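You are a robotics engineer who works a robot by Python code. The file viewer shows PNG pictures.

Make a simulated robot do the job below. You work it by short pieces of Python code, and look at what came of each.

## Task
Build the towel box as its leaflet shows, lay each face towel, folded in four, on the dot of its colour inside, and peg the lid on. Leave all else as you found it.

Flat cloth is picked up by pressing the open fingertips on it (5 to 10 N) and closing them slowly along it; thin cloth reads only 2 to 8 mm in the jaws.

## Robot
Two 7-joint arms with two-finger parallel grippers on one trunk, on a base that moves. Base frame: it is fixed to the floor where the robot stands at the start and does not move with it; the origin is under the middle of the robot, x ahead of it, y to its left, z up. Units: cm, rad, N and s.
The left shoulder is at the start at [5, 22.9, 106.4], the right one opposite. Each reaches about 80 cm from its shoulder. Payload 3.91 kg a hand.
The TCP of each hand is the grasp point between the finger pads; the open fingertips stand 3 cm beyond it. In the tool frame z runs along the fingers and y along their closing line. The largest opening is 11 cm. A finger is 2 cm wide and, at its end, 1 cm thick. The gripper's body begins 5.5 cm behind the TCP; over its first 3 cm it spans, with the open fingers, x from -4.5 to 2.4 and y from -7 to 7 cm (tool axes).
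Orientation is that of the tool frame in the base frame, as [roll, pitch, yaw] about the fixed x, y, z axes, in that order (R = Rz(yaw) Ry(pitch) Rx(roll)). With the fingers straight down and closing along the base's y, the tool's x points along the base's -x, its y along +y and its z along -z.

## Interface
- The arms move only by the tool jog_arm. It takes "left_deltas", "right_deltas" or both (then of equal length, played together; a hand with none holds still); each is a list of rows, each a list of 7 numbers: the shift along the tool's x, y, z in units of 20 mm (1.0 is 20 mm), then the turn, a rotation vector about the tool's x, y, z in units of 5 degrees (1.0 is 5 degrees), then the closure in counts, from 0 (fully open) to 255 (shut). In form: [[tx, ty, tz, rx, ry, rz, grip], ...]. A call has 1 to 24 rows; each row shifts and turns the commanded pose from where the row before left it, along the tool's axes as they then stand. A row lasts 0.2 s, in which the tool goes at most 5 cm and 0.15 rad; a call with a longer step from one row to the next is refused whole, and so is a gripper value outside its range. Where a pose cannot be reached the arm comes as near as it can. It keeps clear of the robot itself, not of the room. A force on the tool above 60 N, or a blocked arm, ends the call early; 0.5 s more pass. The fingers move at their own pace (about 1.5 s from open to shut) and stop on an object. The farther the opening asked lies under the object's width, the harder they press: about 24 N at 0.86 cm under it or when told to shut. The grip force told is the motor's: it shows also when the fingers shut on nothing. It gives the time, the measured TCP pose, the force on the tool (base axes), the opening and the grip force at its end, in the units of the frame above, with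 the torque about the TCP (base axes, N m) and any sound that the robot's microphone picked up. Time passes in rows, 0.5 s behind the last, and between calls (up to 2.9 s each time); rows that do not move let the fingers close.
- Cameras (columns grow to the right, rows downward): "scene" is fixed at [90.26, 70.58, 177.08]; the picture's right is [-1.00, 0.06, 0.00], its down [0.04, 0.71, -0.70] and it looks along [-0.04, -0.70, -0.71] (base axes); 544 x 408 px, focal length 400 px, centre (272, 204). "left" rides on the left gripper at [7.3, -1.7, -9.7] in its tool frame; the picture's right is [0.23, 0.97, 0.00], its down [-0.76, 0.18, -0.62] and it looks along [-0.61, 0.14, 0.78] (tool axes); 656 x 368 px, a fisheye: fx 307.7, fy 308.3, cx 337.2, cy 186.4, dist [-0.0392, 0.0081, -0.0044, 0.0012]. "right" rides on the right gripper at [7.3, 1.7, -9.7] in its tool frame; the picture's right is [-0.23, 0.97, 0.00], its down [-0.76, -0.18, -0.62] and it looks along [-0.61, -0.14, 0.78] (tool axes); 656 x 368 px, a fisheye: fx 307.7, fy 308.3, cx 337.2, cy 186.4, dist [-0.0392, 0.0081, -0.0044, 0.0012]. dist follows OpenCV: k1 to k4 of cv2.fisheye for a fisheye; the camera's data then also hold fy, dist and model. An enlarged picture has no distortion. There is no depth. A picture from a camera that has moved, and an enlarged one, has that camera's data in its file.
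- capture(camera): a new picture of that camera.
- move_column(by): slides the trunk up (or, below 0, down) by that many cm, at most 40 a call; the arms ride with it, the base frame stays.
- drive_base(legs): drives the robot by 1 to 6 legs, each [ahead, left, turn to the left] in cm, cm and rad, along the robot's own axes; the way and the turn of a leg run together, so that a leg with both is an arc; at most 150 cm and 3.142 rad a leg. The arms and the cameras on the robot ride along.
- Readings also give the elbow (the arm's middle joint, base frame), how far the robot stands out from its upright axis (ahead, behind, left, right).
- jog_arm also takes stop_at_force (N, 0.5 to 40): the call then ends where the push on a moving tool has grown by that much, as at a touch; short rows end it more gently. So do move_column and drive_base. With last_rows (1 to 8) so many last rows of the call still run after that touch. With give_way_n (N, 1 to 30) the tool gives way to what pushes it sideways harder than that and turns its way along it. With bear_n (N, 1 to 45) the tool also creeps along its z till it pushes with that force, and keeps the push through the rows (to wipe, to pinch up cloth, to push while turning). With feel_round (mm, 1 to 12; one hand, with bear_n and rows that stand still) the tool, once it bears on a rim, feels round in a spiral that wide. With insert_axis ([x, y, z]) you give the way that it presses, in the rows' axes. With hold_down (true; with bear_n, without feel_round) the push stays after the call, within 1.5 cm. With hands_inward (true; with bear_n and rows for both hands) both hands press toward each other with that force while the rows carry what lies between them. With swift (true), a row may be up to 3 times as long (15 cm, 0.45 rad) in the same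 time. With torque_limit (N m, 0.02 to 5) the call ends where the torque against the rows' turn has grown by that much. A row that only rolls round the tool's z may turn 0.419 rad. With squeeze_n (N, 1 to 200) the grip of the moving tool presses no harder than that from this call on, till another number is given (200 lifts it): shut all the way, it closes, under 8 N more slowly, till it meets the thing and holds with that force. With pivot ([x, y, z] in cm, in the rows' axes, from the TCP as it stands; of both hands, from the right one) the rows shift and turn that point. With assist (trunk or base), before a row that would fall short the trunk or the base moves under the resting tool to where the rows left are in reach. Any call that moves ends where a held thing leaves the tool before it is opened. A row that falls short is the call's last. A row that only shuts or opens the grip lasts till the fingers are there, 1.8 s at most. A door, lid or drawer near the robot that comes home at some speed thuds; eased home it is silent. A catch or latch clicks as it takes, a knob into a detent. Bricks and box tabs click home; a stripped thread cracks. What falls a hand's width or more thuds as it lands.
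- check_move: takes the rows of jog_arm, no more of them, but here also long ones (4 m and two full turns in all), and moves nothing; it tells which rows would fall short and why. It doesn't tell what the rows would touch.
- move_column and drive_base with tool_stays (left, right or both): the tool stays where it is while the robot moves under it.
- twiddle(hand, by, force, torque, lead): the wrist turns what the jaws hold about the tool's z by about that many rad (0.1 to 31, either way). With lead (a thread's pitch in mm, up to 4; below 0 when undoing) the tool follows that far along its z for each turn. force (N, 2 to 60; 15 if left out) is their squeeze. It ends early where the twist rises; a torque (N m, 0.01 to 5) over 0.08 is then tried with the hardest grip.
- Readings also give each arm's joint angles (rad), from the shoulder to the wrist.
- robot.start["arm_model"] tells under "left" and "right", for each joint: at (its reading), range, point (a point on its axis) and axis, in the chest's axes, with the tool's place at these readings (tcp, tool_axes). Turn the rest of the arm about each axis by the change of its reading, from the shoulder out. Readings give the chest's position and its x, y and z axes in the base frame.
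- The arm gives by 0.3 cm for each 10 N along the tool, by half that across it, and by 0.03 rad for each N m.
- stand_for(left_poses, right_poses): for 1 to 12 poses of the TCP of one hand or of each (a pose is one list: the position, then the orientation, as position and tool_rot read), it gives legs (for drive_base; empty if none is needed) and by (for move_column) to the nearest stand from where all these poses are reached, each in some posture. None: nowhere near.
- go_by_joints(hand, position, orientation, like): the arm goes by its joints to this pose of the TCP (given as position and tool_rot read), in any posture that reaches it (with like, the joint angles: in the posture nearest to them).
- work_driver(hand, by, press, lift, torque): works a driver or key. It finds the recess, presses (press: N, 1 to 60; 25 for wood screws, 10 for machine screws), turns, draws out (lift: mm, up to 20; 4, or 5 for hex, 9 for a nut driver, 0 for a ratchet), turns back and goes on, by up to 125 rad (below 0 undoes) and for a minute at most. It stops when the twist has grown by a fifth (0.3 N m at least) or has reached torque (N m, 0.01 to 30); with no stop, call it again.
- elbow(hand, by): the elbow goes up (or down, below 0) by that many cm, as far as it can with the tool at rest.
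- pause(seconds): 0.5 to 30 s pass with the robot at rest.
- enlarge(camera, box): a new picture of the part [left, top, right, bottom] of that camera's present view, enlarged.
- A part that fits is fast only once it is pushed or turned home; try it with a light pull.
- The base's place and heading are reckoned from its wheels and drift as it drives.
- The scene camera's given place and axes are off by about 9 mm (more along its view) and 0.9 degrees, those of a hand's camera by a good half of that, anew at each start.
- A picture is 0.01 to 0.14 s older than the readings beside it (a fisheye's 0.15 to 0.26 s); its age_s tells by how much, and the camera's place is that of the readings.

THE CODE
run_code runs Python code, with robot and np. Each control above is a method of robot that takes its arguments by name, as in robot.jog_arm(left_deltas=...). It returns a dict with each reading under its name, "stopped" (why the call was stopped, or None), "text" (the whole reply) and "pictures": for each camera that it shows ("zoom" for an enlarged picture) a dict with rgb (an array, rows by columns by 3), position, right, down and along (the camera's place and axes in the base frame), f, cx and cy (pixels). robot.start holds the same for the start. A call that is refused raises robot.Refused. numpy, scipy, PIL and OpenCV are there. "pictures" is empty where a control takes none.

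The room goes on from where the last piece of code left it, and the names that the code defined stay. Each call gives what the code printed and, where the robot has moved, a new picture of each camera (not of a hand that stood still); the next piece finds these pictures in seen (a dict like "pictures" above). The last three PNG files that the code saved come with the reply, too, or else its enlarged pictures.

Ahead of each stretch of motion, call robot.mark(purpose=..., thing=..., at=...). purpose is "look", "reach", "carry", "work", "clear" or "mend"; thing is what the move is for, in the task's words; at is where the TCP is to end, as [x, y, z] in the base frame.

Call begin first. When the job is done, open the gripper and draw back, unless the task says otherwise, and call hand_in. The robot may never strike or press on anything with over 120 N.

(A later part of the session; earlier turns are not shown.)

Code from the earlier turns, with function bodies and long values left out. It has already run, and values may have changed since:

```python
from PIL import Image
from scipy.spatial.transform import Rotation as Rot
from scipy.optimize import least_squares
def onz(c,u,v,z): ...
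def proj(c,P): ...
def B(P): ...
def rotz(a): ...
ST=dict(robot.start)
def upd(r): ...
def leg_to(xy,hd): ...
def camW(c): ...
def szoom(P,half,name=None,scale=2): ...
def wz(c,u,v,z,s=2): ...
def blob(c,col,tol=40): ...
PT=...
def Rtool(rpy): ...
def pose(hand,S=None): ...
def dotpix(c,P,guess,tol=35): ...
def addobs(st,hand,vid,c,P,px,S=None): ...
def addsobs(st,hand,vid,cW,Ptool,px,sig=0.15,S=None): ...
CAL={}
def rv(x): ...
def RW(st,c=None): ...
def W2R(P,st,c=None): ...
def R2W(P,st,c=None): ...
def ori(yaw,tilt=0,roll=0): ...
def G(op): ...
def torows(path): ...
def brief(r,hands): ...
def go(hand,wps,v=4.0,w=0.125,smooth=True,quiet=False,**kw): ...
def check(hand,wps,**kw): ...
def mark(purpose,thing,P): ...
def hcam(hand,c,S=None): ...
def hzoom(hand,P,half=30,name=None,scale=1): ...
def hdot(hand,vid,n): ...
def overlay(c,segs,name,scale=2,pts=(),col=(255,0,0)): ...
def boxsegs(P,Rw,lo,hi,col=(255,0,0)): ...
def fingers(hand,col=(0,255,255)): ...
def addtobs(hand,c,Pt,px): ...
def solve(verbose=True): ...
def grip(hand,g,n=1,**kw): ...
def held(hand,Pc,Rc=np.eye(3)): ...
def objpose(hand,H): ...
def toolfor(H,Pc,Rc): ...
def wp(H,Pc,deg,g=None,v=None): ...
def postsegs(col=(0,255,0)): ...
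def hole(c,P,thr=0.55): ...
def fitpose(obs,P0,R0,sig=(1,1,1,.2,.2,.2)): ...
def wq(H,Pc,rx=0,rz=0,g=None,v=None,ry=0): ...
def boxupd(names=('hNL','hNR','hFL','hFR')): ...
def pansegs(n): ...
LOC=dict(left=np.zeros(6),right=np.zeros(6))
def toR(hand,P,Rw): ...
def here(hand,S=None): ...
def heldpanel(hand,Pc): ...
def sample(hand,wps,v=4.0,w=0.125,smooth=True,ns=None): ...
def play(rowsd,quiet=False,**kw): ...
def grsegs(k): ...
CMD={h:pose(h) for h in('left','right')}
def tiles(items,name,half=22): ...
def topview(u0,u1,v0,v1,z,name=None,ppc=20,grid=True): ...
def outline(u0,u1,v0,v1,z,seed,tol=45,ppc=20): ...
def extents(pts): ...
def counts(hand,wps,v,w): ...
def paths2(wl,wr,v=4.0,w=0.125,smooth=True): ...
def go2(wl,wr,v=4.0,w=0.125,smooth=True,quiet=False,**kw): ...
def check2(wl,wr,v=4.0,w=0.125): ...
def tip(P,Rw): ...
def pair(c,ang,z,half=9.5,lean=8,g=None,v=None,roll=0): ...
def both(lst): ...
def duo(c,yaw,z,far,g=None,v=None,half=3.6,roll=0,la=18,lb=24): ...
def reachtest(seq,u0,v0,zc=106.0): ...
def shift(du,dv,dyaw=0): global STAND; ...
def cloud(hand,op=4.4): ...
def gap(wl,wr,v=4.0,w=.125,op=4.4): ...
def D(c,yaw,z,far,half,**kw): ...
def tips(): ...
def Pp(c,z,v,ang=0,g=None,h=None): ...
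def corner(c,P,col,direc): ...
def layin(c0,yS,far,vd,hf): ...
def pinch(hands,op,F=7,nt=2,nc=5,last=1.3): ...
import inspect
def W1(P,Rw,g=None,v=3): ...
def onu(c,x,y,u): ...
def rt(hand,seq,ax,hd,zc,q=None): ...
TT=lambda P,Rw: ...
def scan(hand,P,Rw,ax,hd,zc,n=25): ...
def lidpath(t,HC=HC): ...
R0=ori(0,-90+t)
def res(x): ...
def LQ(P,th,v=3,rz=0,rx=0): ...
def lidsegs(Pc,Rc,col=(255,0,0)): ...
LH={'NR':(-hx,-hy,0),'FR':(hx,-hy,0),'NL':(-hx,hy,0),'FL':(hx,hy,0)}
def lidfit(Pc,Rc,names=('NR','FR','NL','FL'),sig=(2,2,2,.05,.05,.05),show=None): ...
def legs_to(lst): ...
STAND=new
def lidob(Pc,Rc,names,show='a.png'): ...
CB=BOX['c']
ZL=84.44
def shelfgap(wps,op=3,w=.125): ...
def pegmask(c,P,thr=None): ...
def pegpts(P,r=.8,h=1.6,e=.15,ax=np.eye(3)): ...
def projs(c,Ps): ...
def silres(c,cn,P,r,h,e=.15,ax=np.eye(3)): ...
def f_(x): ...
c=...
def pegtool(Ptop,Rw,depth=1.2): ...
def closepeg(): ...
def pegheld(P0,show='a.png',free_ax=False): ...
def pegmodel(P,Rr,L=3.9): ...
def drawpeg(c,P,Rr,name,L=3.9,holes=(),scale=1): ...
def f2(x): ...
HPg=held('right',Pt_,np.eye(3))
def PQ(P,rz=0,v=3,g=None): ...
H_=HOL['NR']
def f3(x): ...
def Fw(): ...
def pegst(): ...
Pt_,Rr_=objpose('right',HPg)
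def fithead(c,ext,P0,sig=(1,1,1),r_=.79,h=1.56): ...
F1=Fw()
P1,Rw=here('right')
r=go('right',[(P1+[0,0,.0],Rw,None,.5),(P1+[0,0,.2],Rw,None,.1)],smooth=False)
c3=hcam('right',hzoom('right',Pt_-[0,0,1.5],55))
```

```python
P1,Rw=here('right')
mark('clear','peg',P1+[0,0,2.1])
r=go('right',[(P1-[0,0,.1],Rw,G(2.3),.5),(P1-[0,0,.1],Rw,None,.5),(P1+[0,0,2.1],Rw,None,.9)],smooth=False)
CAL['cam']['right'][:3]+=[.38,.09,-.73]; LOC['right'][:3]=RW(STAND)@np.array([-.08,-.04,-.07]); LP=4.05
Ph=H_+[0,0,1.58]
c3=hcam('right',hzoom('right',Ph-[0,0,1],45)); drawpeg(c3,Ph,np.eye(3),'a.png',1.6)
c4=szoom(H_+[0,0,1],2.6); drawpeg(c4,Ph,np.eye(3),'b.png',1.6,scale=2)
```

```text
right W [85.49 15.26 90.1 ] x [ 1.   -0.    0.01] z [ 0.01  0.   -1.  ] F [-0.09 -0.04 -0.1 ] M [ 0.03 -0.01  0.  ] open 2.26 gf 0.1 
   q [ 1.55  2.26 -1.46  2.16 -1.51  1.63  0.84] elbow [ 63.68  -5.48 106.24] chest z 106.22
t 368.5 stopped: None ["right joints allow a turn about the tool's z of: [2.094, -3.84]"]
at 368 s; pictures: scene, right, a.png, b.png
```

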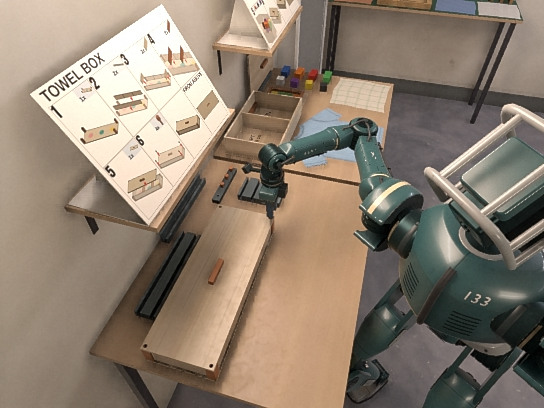

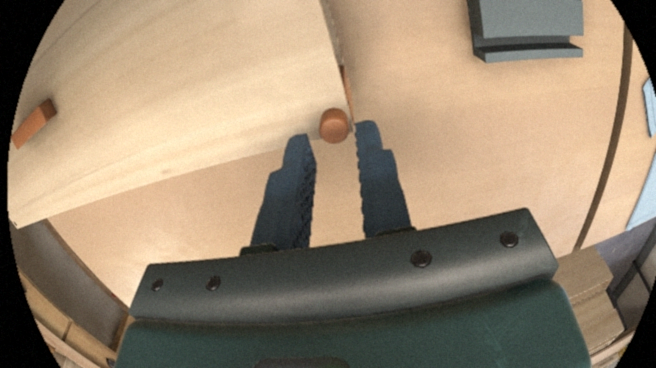

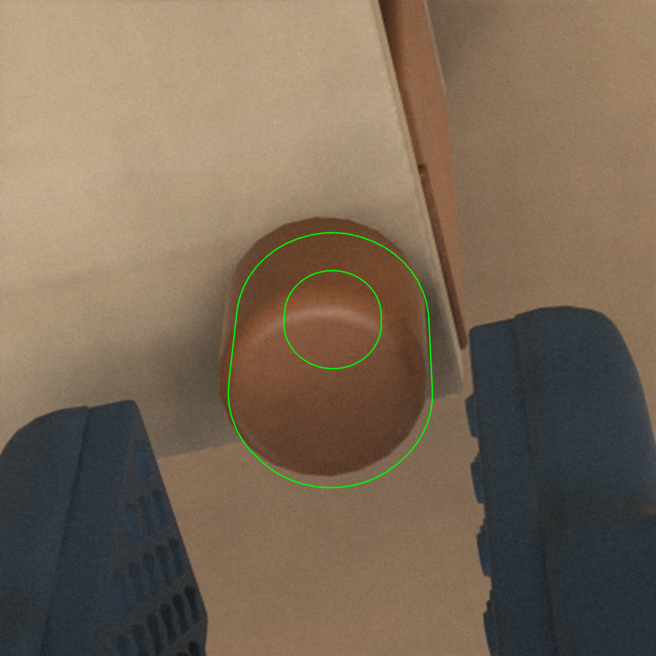

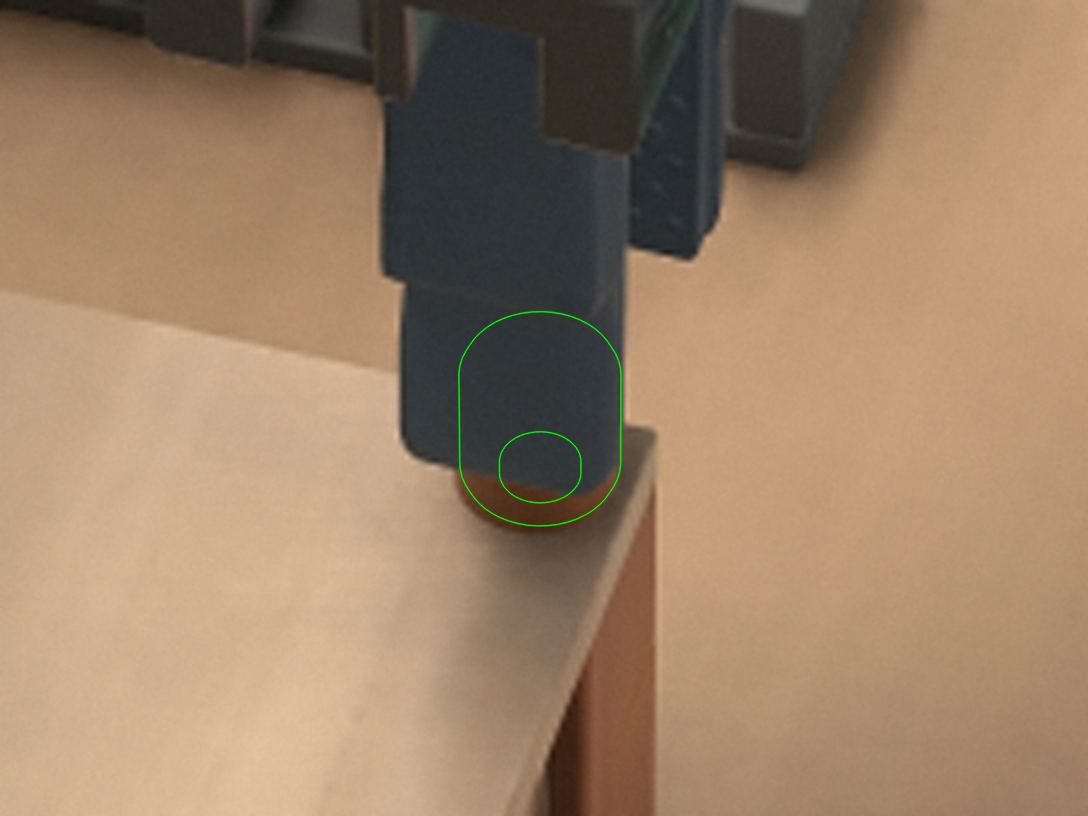

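```python
P1,Rw=here('right'); F1=Fw()
Pp_=tip(H_+[0.05,0,1.58],Rw); print(P1,Pp_)
mark('work','peg',Pp_)
r=go('right',[(Pp_+[0,0,.6],Rw,255,.5),(Pp_+[0,0,.55],Rw,255,.5),(Pp_+[0,0,.5],Rw,255,.5),(Pp_-[0,0,1.45],Rw,255,.28)],smooth=False,stop_at_force=38)
print('tips over lid',tips()[1]-H_,Fw()-F1,[l for l in r['text'].split('\n') if not l.startswith(('left','right','trunk','chest','robot','stands'))])
c4=szoom(H_+[0,0,1],2.6); drawpeg(c4,Ph,np.eye(3),'b.png',1.6,scale=2)
```

```text
[85.25 15.35 89.6 ] [85.55 15.36 89.02]
!! off command by [0.07 0.01 1.21]
right W [85.61 15.4  88.78] x [ 1.   -0.    0.02] z [ 0.02  0.   -1.  ] F [-0.49 -2.4  30.6 ] M [-0.05  0.11  0.04] open 0.0 gf 18.2 
   q [ 1.56  2.25 -1.5   2.15 -1.54  1.61  0.83] elbow [ 63.96  -5.38 106.03] chest z 106.24
t 370.7 stopped: None ["right joints allow a turn about the tool's z of: [2.094, -3.84]"]
tips over lid [0.14 0.04 1.34] [-0.39 -2.36 30.7 ] ['clock: 370.7']
at 371 s; pictures: scene, right, b.png
```

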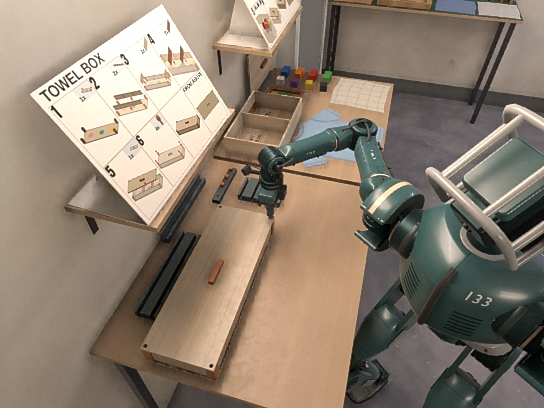

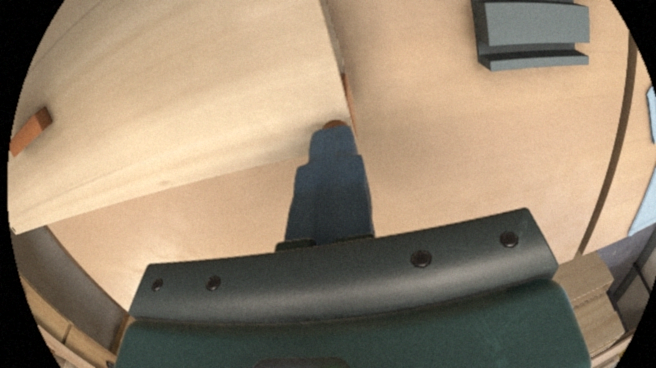

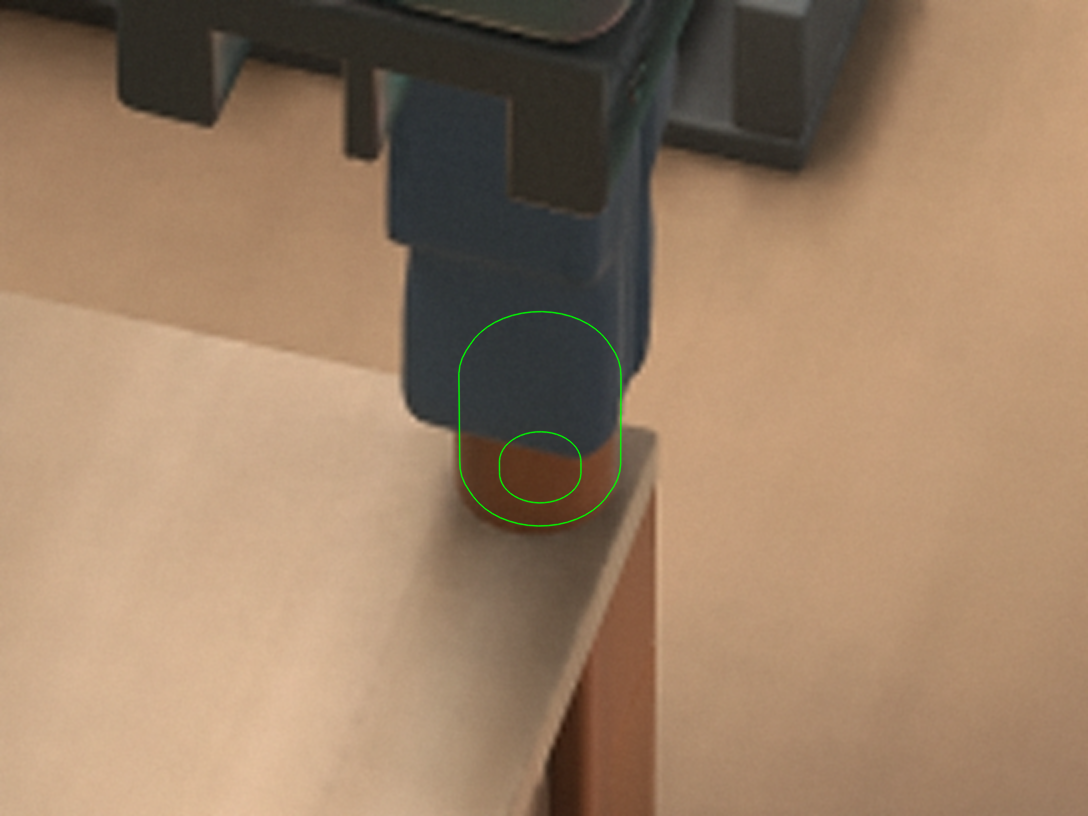

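```python
CAL['cam']['right'][:3]+=np.array([.29,.07,-.52])-[.38,.09,-.73]
P1,Rw=here('right'); Rw=ori(0,0)
Pq=np.array([P1[0]-.12,P1[1]-.04,87.45+.5])
r=go('right',[(P1+[-.05,0,.25],Rw,255,.7),(P1+[-.1,-.04,.3],Rw,G(2.4),.5),(P1+[-.1,-.04,.3],Rw,None,.5),(P1+[-.1,-.04,.3],Rw,None,.5),(Pq,Rw,None,.6),(Pq,Rw,G(1.7)),(Pq,Rw,255),(Pq,Rw,255),(Pq,Rw,255)],smooth=False)
F1=Fw(); P0,Rw=here('right')
ca=hcam('right',hzoom('right',Ph-[0,0,1],45))
r=go('right',[(P0+[0,0,.35],Rw,None,.12)],stop_at_force=4,smooth=False)
print('rose',(here('right')[0]-P0).round(2),Fw()-F1,[l for l in r['text'].split('\n') if not l.startswith(('left','right','trunk','chest','robot','stands'))])
cb=hcam('right',hzoom('right',Ph-[0,0,1],45)); Image.fromarray(np.hstack([ca['rgb'],cb['rgb']])).save('a.png')
```

```text
right W [85.59 15.35 87.94] x [ 1. -0.  0.] z [ 0.  0. -1.] F [ 0.13 -0.06  0.  ] M [ 0.04  0.01 -0.01] open 1.42 gf 23.5 
   q [ 1.55  2.25 -1.52  2.14 -1.54  1.59  0.83] elbow [ 63.96  -5.37 106.23] chest z 106.22
t 374.4 stopped: None ["right joints allow a turn about the tool's z of: [2.094, -3.84]"]
right W [85.57 15.36 88.29] x [ 1. -0.  0.] z [ 0.  0. -1.] F [-0.15 -0.17  0.  ] M [ 0.05 -0.01  0.  ] open 1.42 gf 24.4 
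   q [ 1.55  2.25 -1.5   2.14 -1.53  1.6   0.83] elbow [ 63.96  -5.37 106.23] chest z 106.22
t 375.3 stopped: None ["right joints allow a turn about the tool's z of: [2.094, -3.84]"]
rose [-0.02  0.02  0.35] [-0.28 -0.11 -0.  ] ['clock: 375.3']
at 375 s; pictures: scene, right, a.png
```

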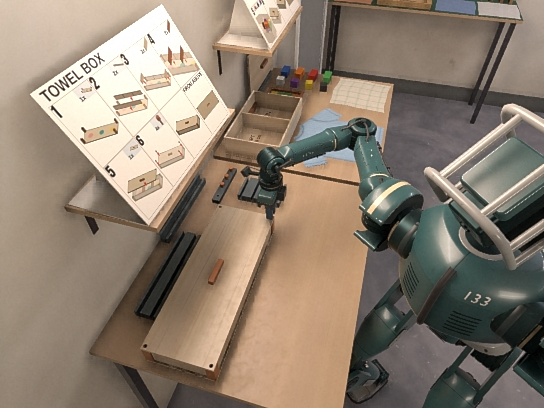

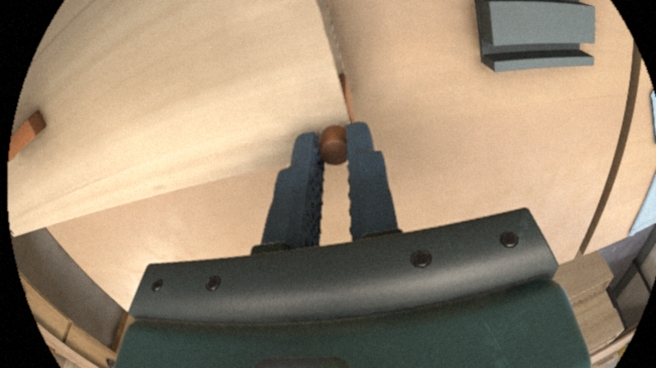

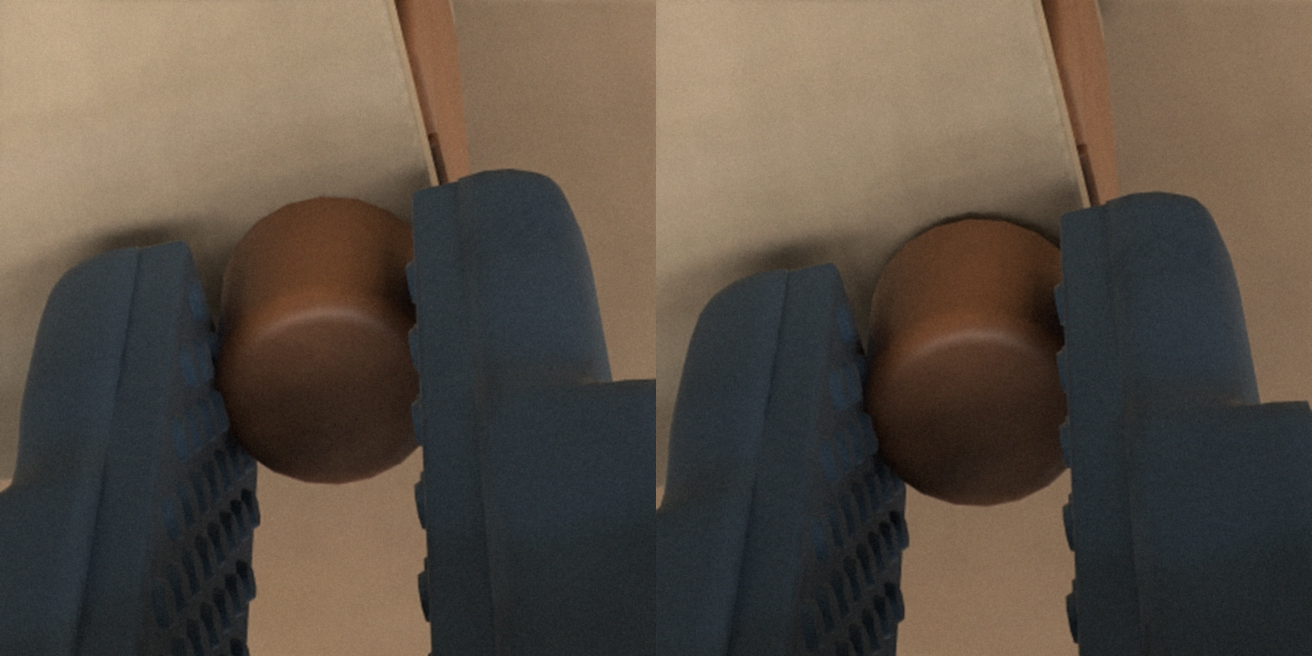

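```python
mark('work','peg',P0)
r=go('right',[(P0-[0,0,.2],Rw,None,.2)],smooth=False); print(Fw()-F1)
LOCN=LOC['right'].copy(); LOCP=np.r_[RW(STAND)@np.array([-.38,-.48,-.5]),0,0,0]
PEGW=[np.array([107.65+.02*(3-i),5.95-4.5*(3-i),81.1]) for i in range(4)]
def pegtool(Ptop,Rw,depth=.9):
    M=Ptop-[0,0,depth/2]; z=Rw[:,2]; return tip(M+z*(depth/2)/-z[2],Rw)
Rp=ori(-15,-15)
mark('clear','peg',P0+[0,0,2])
r=go('right',[(P0,Rw,G(2.4),.5),(P0,Rw,None,.5)],smooth=False,quiet=True)
Pup=W2R(P0+[0,0,2.0],STAND)-LOC['right'][:3]; LOC['right']=LOCP.copy(); Pup=R2W(Pup+LOCP[:3],STAND)
Pg=pegtool(PEGW[2],Rp)
w6=[(Pup,Rw,None,1.1),(tip((93,9,86.8),ori(-6,-6)),ori(-6,-6),G(3.0),3.5),(Pg+[-1.5,.5,5],Rp,None,3.5),(Pg+[0,0,2.6],Rp,None,1.5)]
check('right',w6+[(Pg,Rp,None,1)]); print(shelfgap(w6))
mark('reach','peg',Pg)
r=go('right',w6)
def lookpeg(i,name='a.png'):
    c=hcam('right',hzoom('right',PEGW[i]-[0,0,.7],32)); cn=pegmask(c,PEGW[i]-[0,0,.5],.125)
    s=least_squares(lambda x: np.r_[silres(c,cn,PEGW[i]+x,.79,1.5)/.015,x[2]/.3],np.zeros(3),loss='soft_l1'); P=PEGW[i]+s.x
    print('peg offset',s.x.round(2),'res',np.abs(s.fun[:-1]).max().round(1)); im=drawpeg(c,P,np.eye(3),name,1.6); return P
Pq=lookpeg(2)
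pc=szoom((107.8,2,81),6); overlay(pc,fingers('right'),'b.png',pts=PEGW)
```

```text
right W [85.61 15.36 87.92] x [ 1. -0.  0.] z [ 0.  0. -1.] F [-0.01 -0.53  4.8 ] M [0.04 0.01 0.  ] open 1.42 gf 24.0 
   q [ 1.57  2.25 -1.53  2.14 -1.55  1.6   0.83] elbow [ 63.98  -5.39 105.92] chest z 106.25
t 376.1 stopped: None ["right joints allow a turn about the tool's z of: [2.094, -3.84]"]
[-0.14 -0.48  4.8 ]
17 rows; every row is in reach
[9.2 9.  8.6 7.9 6.6 5.  3.7 3.1 3.3 3.8 4.6 5.3 6.3 7.3 7.6]
right W [107.07   1.66  85.64] x [ 0.94 -0.25  0.26] z [ 0.25 -0.06 -0.97] F [ 0.15  0.16 -0.5 ] M [-0.02 -0.01 -0.  ] open 3.07 gf 0.1 
   q [ 1.56  1.92 -1.61  1.19 -1.66  1.29  0.48] elbow [ 72.97  -0.64 105.72] chest z 106.19
t 379.8 stopped: None ["right joints allow a turn about the tool's z of: [2.443, -3.491]"]
peg offset [0.14 0.06 0.05] res 0.7
at 380 s; pictures: scene, right, a.png, b.png
```

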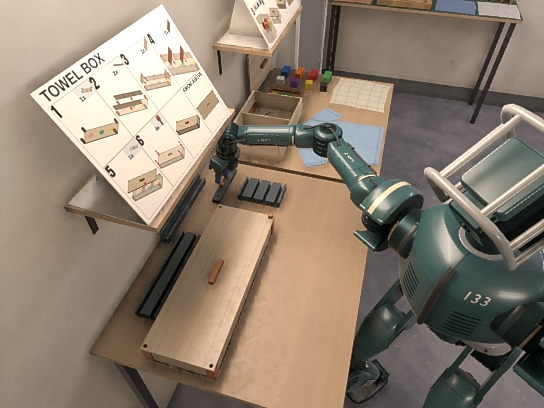

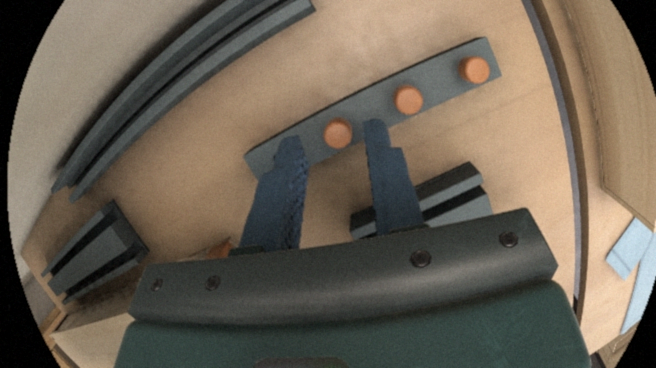

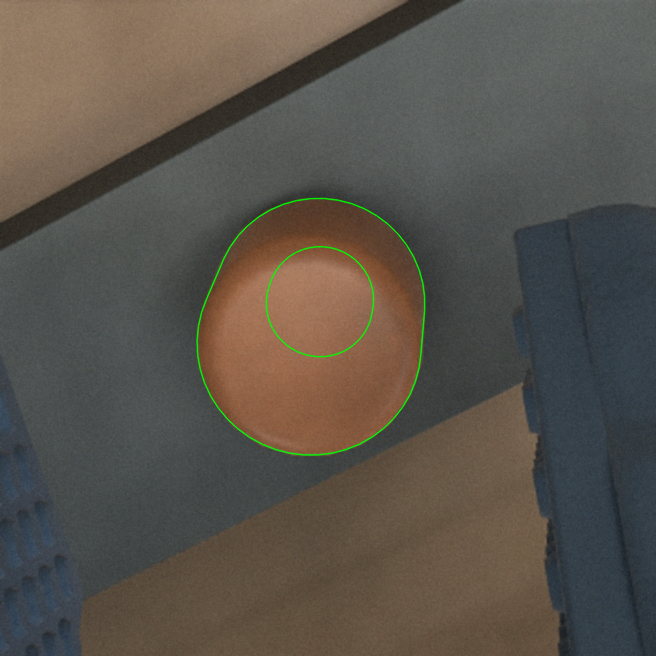

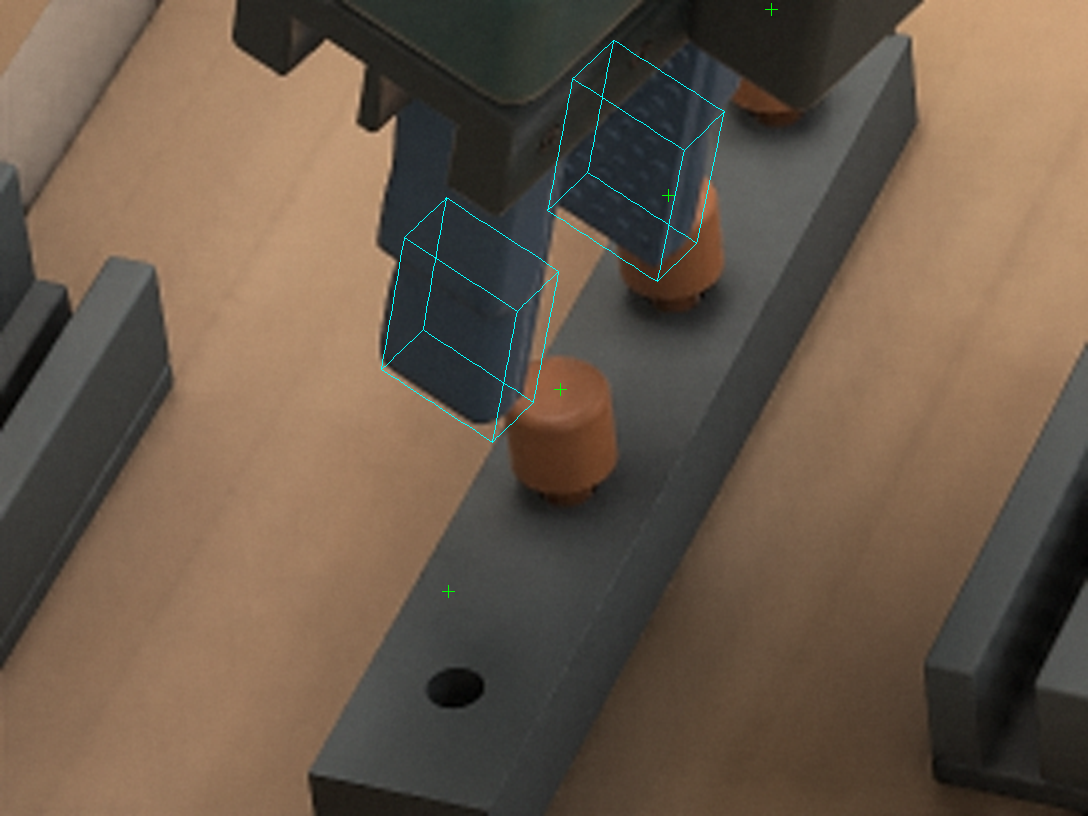

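```python
cs,px=lidob(np.r_[CB[:2],ZL],np.eye(3),('NR','FR','NL','FL'),'c.png')
for n in ('FR','NL','FL'): print(n,(onz(cs[n],*px[n],ZL)-PT['h'+n]).round(2))
def pickpeg(Pq,Rp):
    global HPg,r,F1
    Pg=pegtool(Pq,Rp); mark('reach','peg',Pg)
    r=go('right',[(Pg+[0,0,1.3],Rp,G(2.6),1.0),(Pg,Rp,None,.9)],stop_at_force=4,quiet=True)
    if r['stopped']: return None
    r=closepeg(); HPg=held('right',Pq,np.eye(3)); Pk,Rk=here('right')
    mark('carry','peg',Pk+[0,0,3.2])
    r=go('right',[(Pk+[0,0,3.2],Rk,None,1.0)],stop_at_force=10)
    Pt_,Rr_=objpose('right',HPg); c=hcam('right',hzoom('right',Pt_-[0,0,1.2],45)); drawpeg(c,Pt_,Rr_,'a.png',3.8); return c
c2=pickpeg(Pq,Rp)
```

```text
NR [275.4 193.9] [1.73 1.85]
FR [268.6 209. ] [0.91 0.98]
NL [267.9 211.1] [0.99 1.  ]
FL [262.8 213.6] [0.94 0.97]
FR [-0.04  0.05  0.64]
NL [0.04 0.07 0.64]
FL [0.03 0.06 0.64]
right W [107.21   1.64  83.11] x [ 0.93 -0.26  0.26] z [ 0.25 -0.07 -0.97] F [ 0.21  0.29 -0.4 ] M [-0.03  0.01 -0.01] open 1.42 gf 23.5 
   q [ 1.62  1.91 -1.73  1.17 -1.66  1.23  0.49] elbow [ 73.21  -0.46 105.23] chest z 106.39
t 382.9 stopped: None ["right joints allow a turn about the tool's z of: [2.443, -3.491]"]
right W [107.18   1.66  86.31] x [ 0.93 -0.26  0.26] z [ 0.25 -0.07 -0.97] F [ 0.15  0.16 -0.6 ] M [-0.02 -0.01 -0.02] open 1.42 gf 23.4 
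   q [ 1.59  1.92 -1.61  1.18 -1.69  1.32  0.48] elbow [ 73.06  -0.59 105.63] chest z 106.39
t 384.8 stopped: None ["right joints allow a turn about the tool's z of: [2.443, -3.491]"]
at 385 s; pictures: scene, right, c.png, a.png
```

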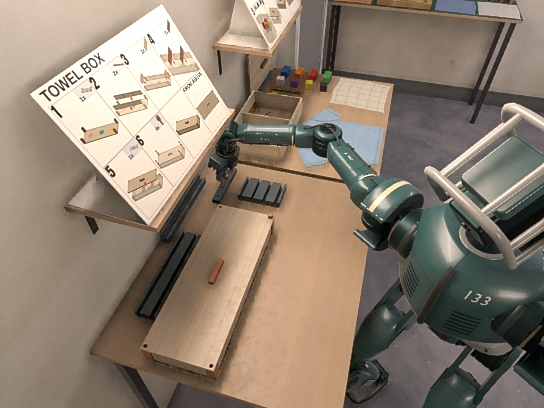

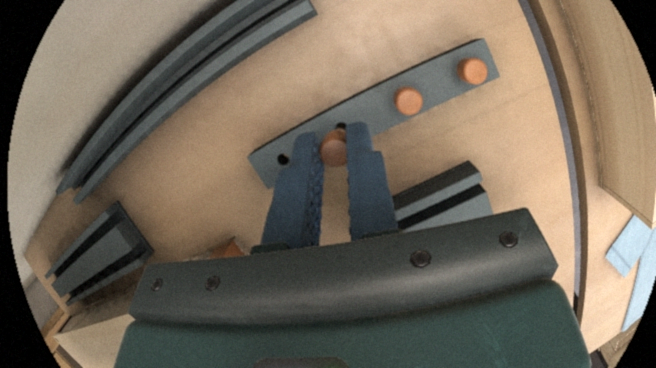

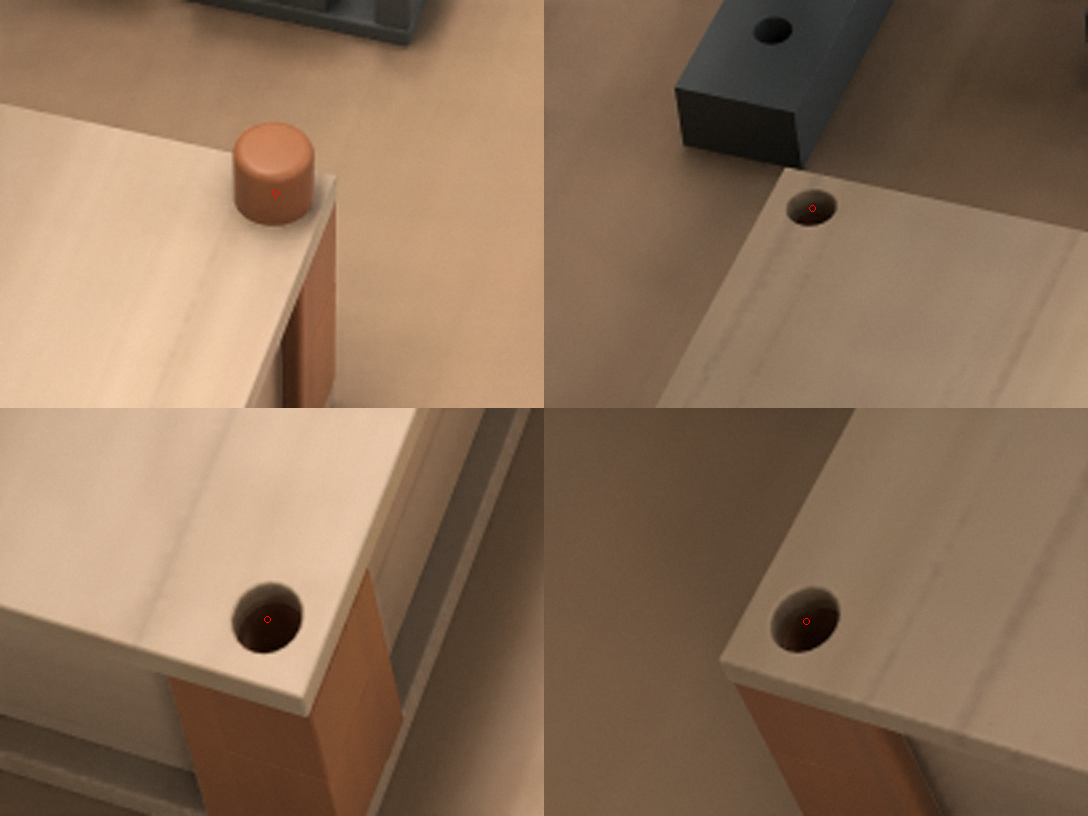

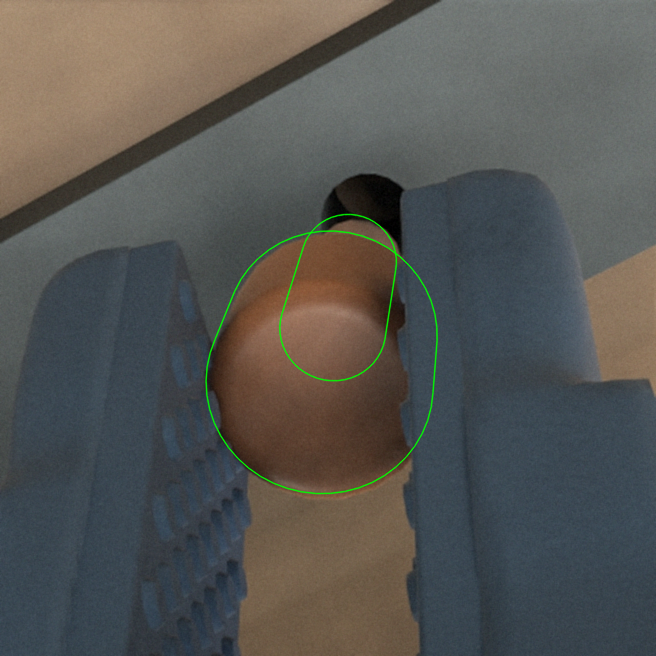

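```python
LP=3.8
HOL={n:np.r_[PT['h'+n][:2]+[.01,.025],ZL] for n in LH}
H_=HOL['FL']; RZ=55
w5=[PQ((104,7,88.4),3,v=2.5),PQ((100,16,89.5),12,3.5),PQ((99.5,47,89.5),42,4),PQ(H_+[-.5,-1.5,LP+1.4],RZ,v=3.5),PQ(H_+[0,0,LP+1.4],RZ,v=1)]
check('right',w5+[PQ(H_+[0,0,1.3],RZ,v=1)]); print(shelfgap(w5,1.6))
mark('carry','peg',w5[-1][0])
r=go('right',w5)
def lookhole():
    Pt_,Rr_=objpose('right',HPg); print('peg',(Pt_-H_).round(2),np.degrees(Rot.from_matrix(Rr_).as_rotvec()))
    c3=hcam('right',hzoom('right',Pt_-[0,0,3],45)); drawpeg(c3,Pt_,Rr_,'a.png',LP,holes=[(H_,.5)])
    c4=szoom(H_+[0,0,1.5],4.5); im=drawpeg(c4,Pt_,Rr_,'b.png',LP,holes=[(H_,.5)],scale=1); c5=dict(c4); c5['rgb']=im; overlay(c5,fingers('right'),'b.png')
    return Pt_,Rr_,c3,c4
Pt_,Rr_,c3,c4=lookhole()
```

```text
28 rows; every row is in reach
[7.  6.6 5.8 4.3 3.1 2.2 1.6 1.2 1.  0.9 0.9 0.9 0.9 0.9 0.9 0.9 0.9 0.8 0.8 1.1 1.8 2.7 3.4 3.8 4. ]
right W [102.21  63.74  91.53] x [0.74 0.62 0.26] z [ 0.2   0.17 -0.97] F [ 0.26 -0.12 -0.4 ] M [0.03 0.01 0.02] open 1.42 gf 24.2 
   q [ 1.58  0.6  -1.39  0.73 -1.79  1.46  0.37] elbow [ 82.74  36.12 106.7 ] chest z 106.48
t 389.9 stopped: None ["right joints allow a turn about the tool's z of: [2.618, -3.316]"]
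peg [0.06 0.06 5.13] [ 0.02  0.06 54.99]
at 390 s; pictures: scene, right, a.png, b.png
```

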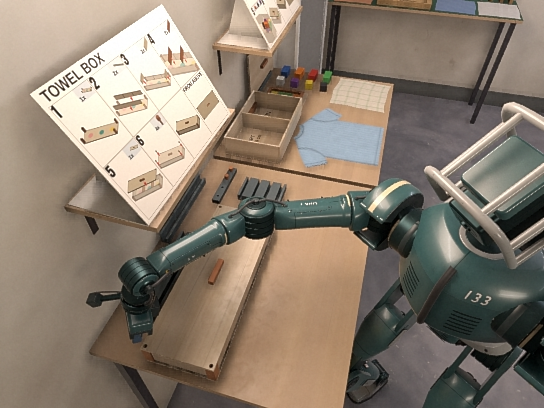

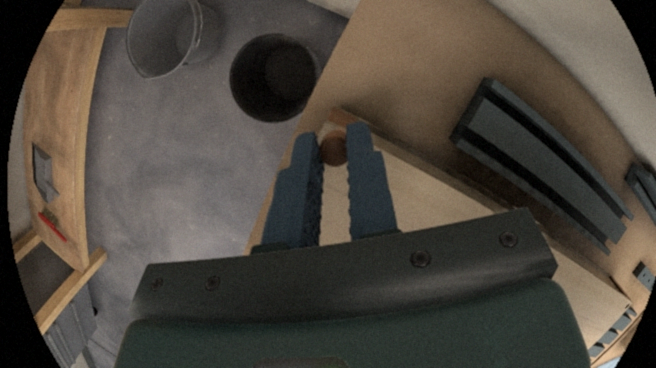

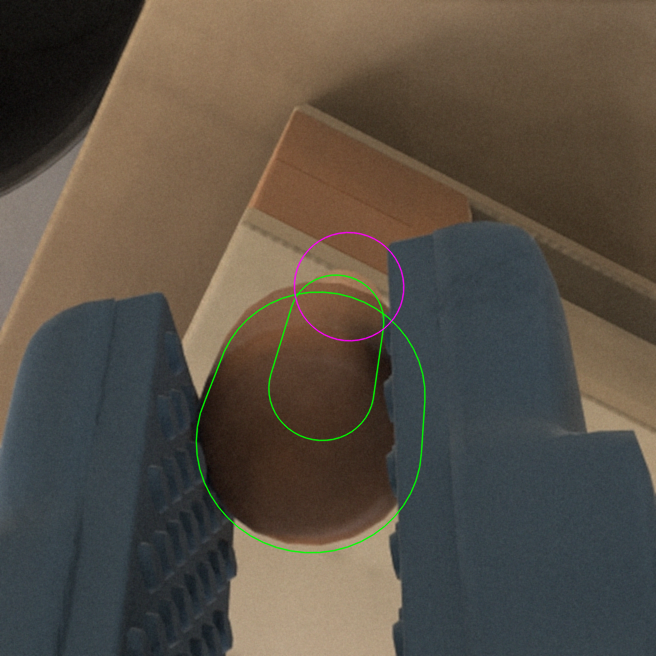

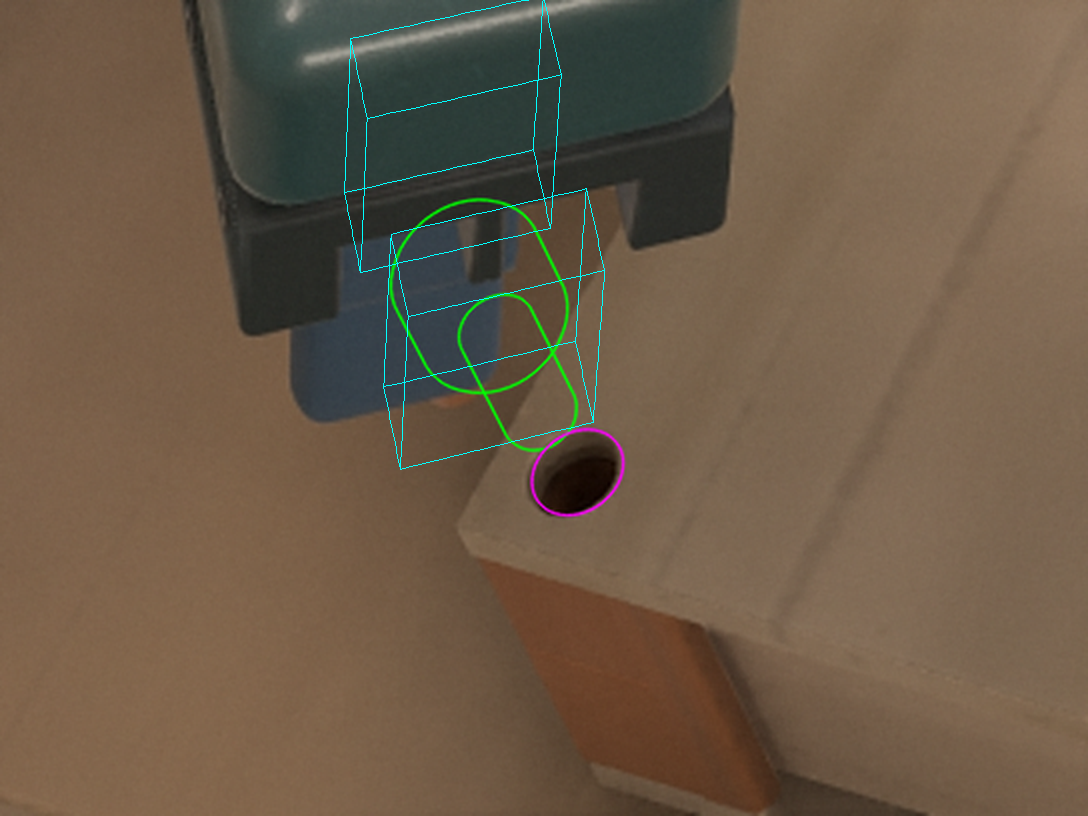

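```python
rc=robot.capture(camera='right'); print([k for k in rc if k not in('text','pictures')]); print(rc['text'][:300])
pic=r['pictures']['right']; p0,R0=pose('right')
MNT=(R0.T@(np.array(pic['position'])-p0),R0.T@np.c_[pic['right'],pic['down'],pic['along']]); print(MNT)
def fresh():
    c=robot.capture(camera='right')['pictures']['right']; Rt=np.c_[c['right'],c['down'],c['along']]@MNT[1].T
    U_,_,V_=np.linalg.svd(Rt); Rt=U_@V_; p=np.array(c['position'])-Rt@MNT[0]; d=p-pose('right')[0]
    ST['right_position']=list(p); ST['right_tool_rot']=list(Rot.from_matrix(Rt).as_euler('xyz')); return d
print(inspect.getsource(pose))
c=rc['pictures']['right']; print('cam moved',np.array(c['position'])-pic['position'])
```

```text
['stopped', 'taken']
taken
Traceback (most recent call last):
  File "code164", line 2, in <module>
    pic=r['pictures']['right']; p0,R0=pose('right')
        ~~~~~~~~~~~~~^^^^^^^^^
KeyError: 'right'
at 390 s; pictures: none, as the robot has not moved
```

```python
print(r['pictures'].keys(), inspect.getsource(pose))
p0,R0=pose('right')
for nm,c in(('seen',seen['right']),('new',rc['pictures']['right'])):
    print(nm,R0.T@(np.array(c['position'])-p0),R0.T@np.array(c['along']),R0.T@np.array(c['right']))
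s0=robot.start['pictures']['right']; p1,R1=pose('right',robot.start); MNT=(R1.T@(np.array(s0['position'])-p1),R1.T@np.c_[s0['right'],s0['down'],s0['along']]); print(MNT)
```

```text
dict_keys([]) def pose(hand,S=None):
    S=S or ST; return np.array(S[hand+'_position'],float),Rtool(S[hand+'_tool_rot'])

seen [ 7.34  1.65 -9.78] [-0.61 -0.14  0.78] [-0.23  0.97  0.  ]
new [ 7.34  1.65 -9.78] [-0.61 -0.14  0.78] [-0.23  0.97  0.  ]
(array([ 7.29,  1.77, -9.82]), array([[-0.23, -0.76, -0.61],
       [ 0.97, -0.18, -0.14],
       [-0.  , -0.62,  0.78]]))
at 390 s; pictures: none, as the robot has not moved
```

```python
MNT=(np.array([7.3,1.7,-9.75]),MNT[1])
def fresh():
    c=robot.capture(camera='right')['pictures']['right']; Rt=np.c_[c['right'],c['down'],c['along']]@MNT[1].T
    U_,_,V_=np.linalg.svd(Rt); Rt=U_@V_; p=np.array(c['position'])-Rt@MNT[0]; d=p-pose('right')[0]
    ST['right_position']=list(p); ST['right_tool_rot']=list(Rot.from_matrix(Rt).as_euler('xyz')); return d
print(fresh())
Pt_,Rr_=objpose('right',HPg)
c3=hcam('right',hzoom('right',Pt_-[0,0,3],45)); Image.fromarray(c3['rgb']).resize((1312,1312),Image.LANCZOS).save('a.png')
cw=hcam('right',robot.capture(camera='right')['pictures']['right'])
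overlay(cw,lidsegs(np.r_[CB[0]+.02,CB[1]+.06,ZL],np.eye(3))+boxsegs(np.r_[CB[:2],ZL],np.eye(3),(-.72,-4,0),(.72,4,1.45)),'b.png',2)
```

```text
[0.03 0.06 0.03]
at 390 s; pictures: a.png, b.png
```

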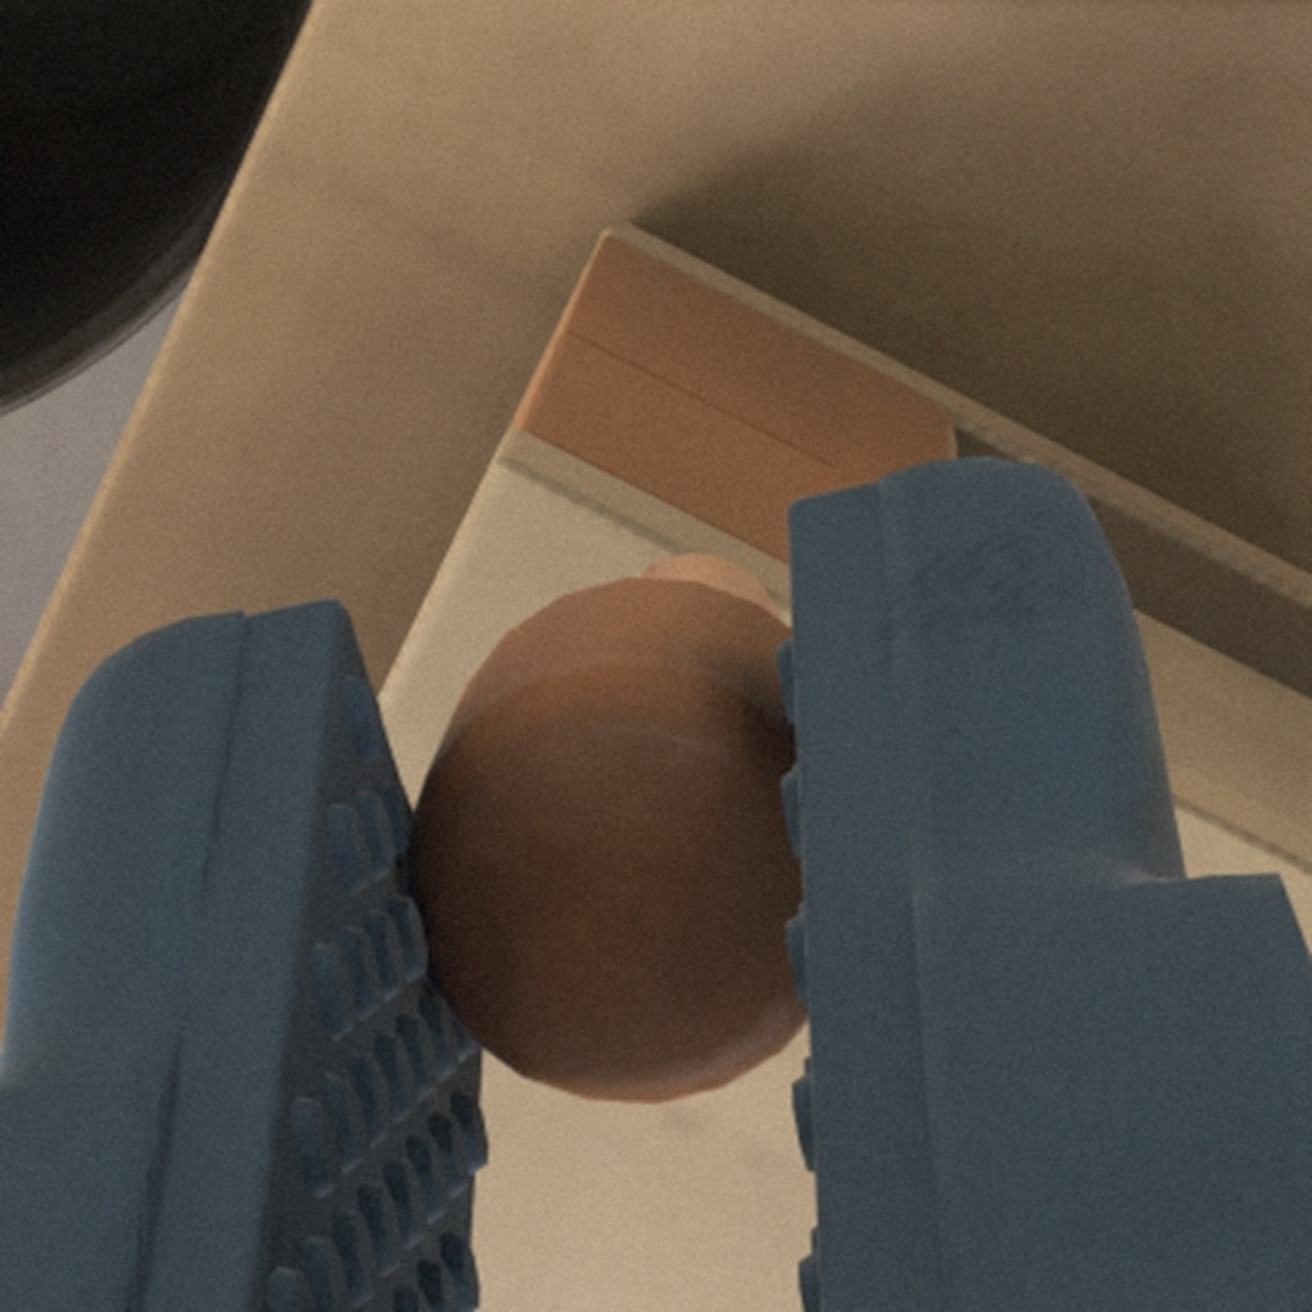

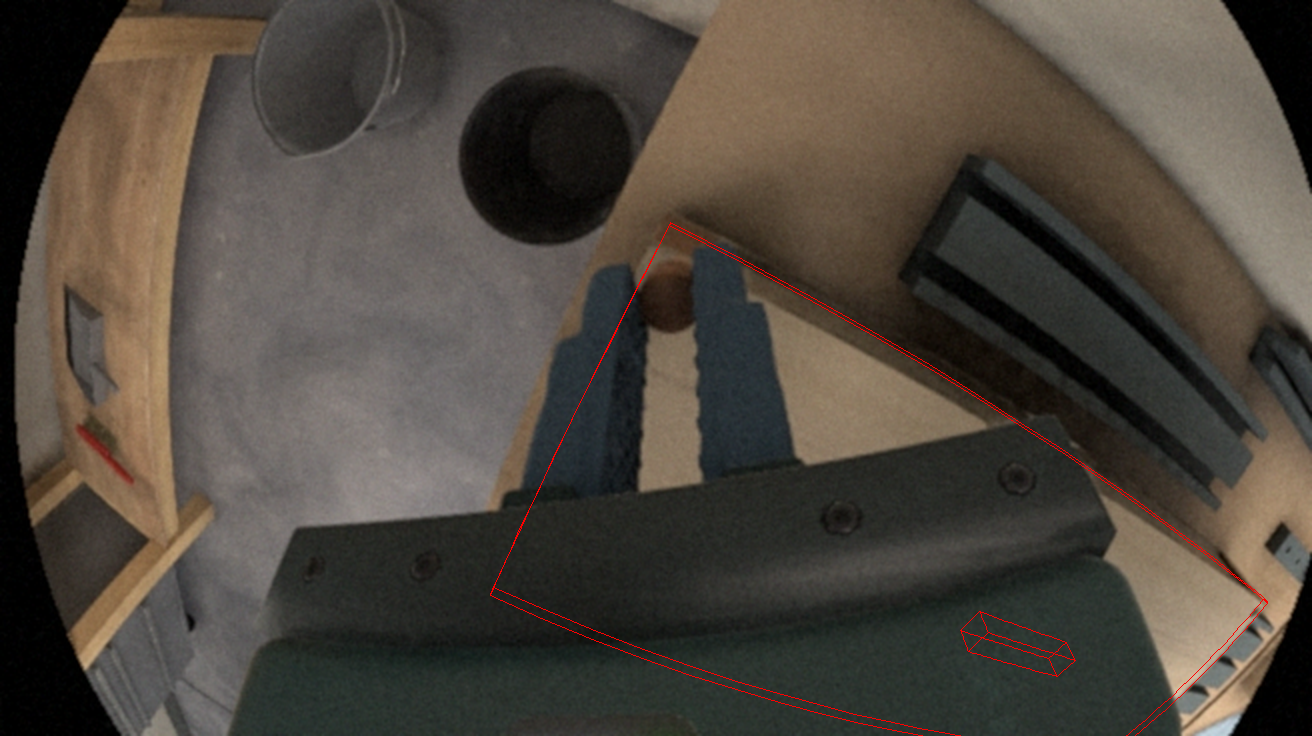

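```python
cor=wz(c4,457,526,ZL); corb=wz(c4,591,764,78.2); print(cor-PT['hFL'],corb-PT['hFL'])
def refitpeg(c,ext,tipxy):
    """peg in the hand from its outline; depth stays"""
    global HPg
    P0,R0=objpose('right',HPg)
    def f(x):
        h_,s_=[projs(c,p) for p in pegmodel(P0+np.r_[x[:2],0],rv([x[2],x[3],0])@R0,LP)]
        j=s_[:,1].argmin(); out=[h_[:,1].min()-ext[0],h_[:,1].max()-ext[1],h_[:,0].min()-ext[2]]
        if tipxy: out+=[(s_[j,1]-tipxy[1])/2,(s_[-48:,0].mean()-tipxy[0])/3]
        return np.r_[out,x[2:]/.006]
    s=least_squares(f,np.zeros(4)); print('peg in hand',s.x[:2].round(2),np.degrees(s.x[2:]).round(1),s.fun.round(1))
    HPg=held('right',P0+np.r_[s.x[:2],0],rv([s.x[2],s.x[3],0])@R0)
refitpeg(c3,(577/2,1102/2,411/2),(697/2,553/2))
Pt_,Rr_=objpose('right',HPg)
def f3(x):
    d=x[:3]; Rr=rv(x[3:6]); Pc_=Pt_
    inv=lambda Q: Pc_+Rr.T@(Q-d-Pc_)
    a=(proj(c3,inv(cor))-np.array([498,458])/2)/125; a2=(proj(c3,inv(np.r_[cor[:2]-[.02,.06],78.2]))-np.array([607,233])/2)/95
    s_=projs(c4,pegmodel(Pt_+d,Rr@Rr_,LP)[1])*2; j=s_[:,1].argmax(); b=(s_[j]-[449,407])/100
    return np.r_[a/.02,a2/.05,b/[.06,.04],x[3:6]/.01,(d[2]-.3)/.35]
s=least_squares(f3,np.zeros(6)); print(s.x[:3],np.degrees(s.x[3:]),s.fun.round(1))
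```

```text
[0.99 0.97 0.64] [ 0.89  0.95 -5.6 ]
peg in hand [ 0.08 -0.05] [-0.2  0.1] [ 1.2 -0.7  0.1 -1.1 -0.3 -0.5  0.3]
[ 0.96 -0.15  0.16] [-0.29  0.25  0.03] [ 0.3  0.3  0.   0.3  1.  -0.7 -0.5  0.4  0.1 -0.4]
at 390 s; pictures: none, as the robot has not moved
```

```python
LOC['right'][:3]+=RW(STAND)@s.x[:3]; CMD['right']=pose('right')
def PU(P,v=1,g=None):
    P0,R0=objpose('right',HPg); Pt,Rw=here('right'); return (Pt+np.array(P)-P0,Rw,g,v)
r=go('right',[PU(H_+[0,0,LP+.6],.6)],stop_at_force=3)
print(fresh())
Pt_,Rr_,c3,c4=lookhole()
```

```text
right W [102.03  63.7   90.83] x [0.74 0.62 0.26] z [ 0.2   0.17 -0.97] F [ 0.5   0.09 -0.6 ] M [0.04 0.06 0.01] open 1.42 gf 23.3 
   q [ 1.56  0.63 -1.4   0.82 -1.8   1.45  0.43] elbow [ 83.06  35.27 106.18] chest z 106.48
t 391.3 stopped: None ["right joints allow a turn about the tool's z of: [2.618, -3.316]"]
[0.03 0.04 0.04]
peg [-0.02  0.02  4.47] [-0.02  0.15 55.03]
at 391 s; pictures: scene, right, a.png, b.png
```

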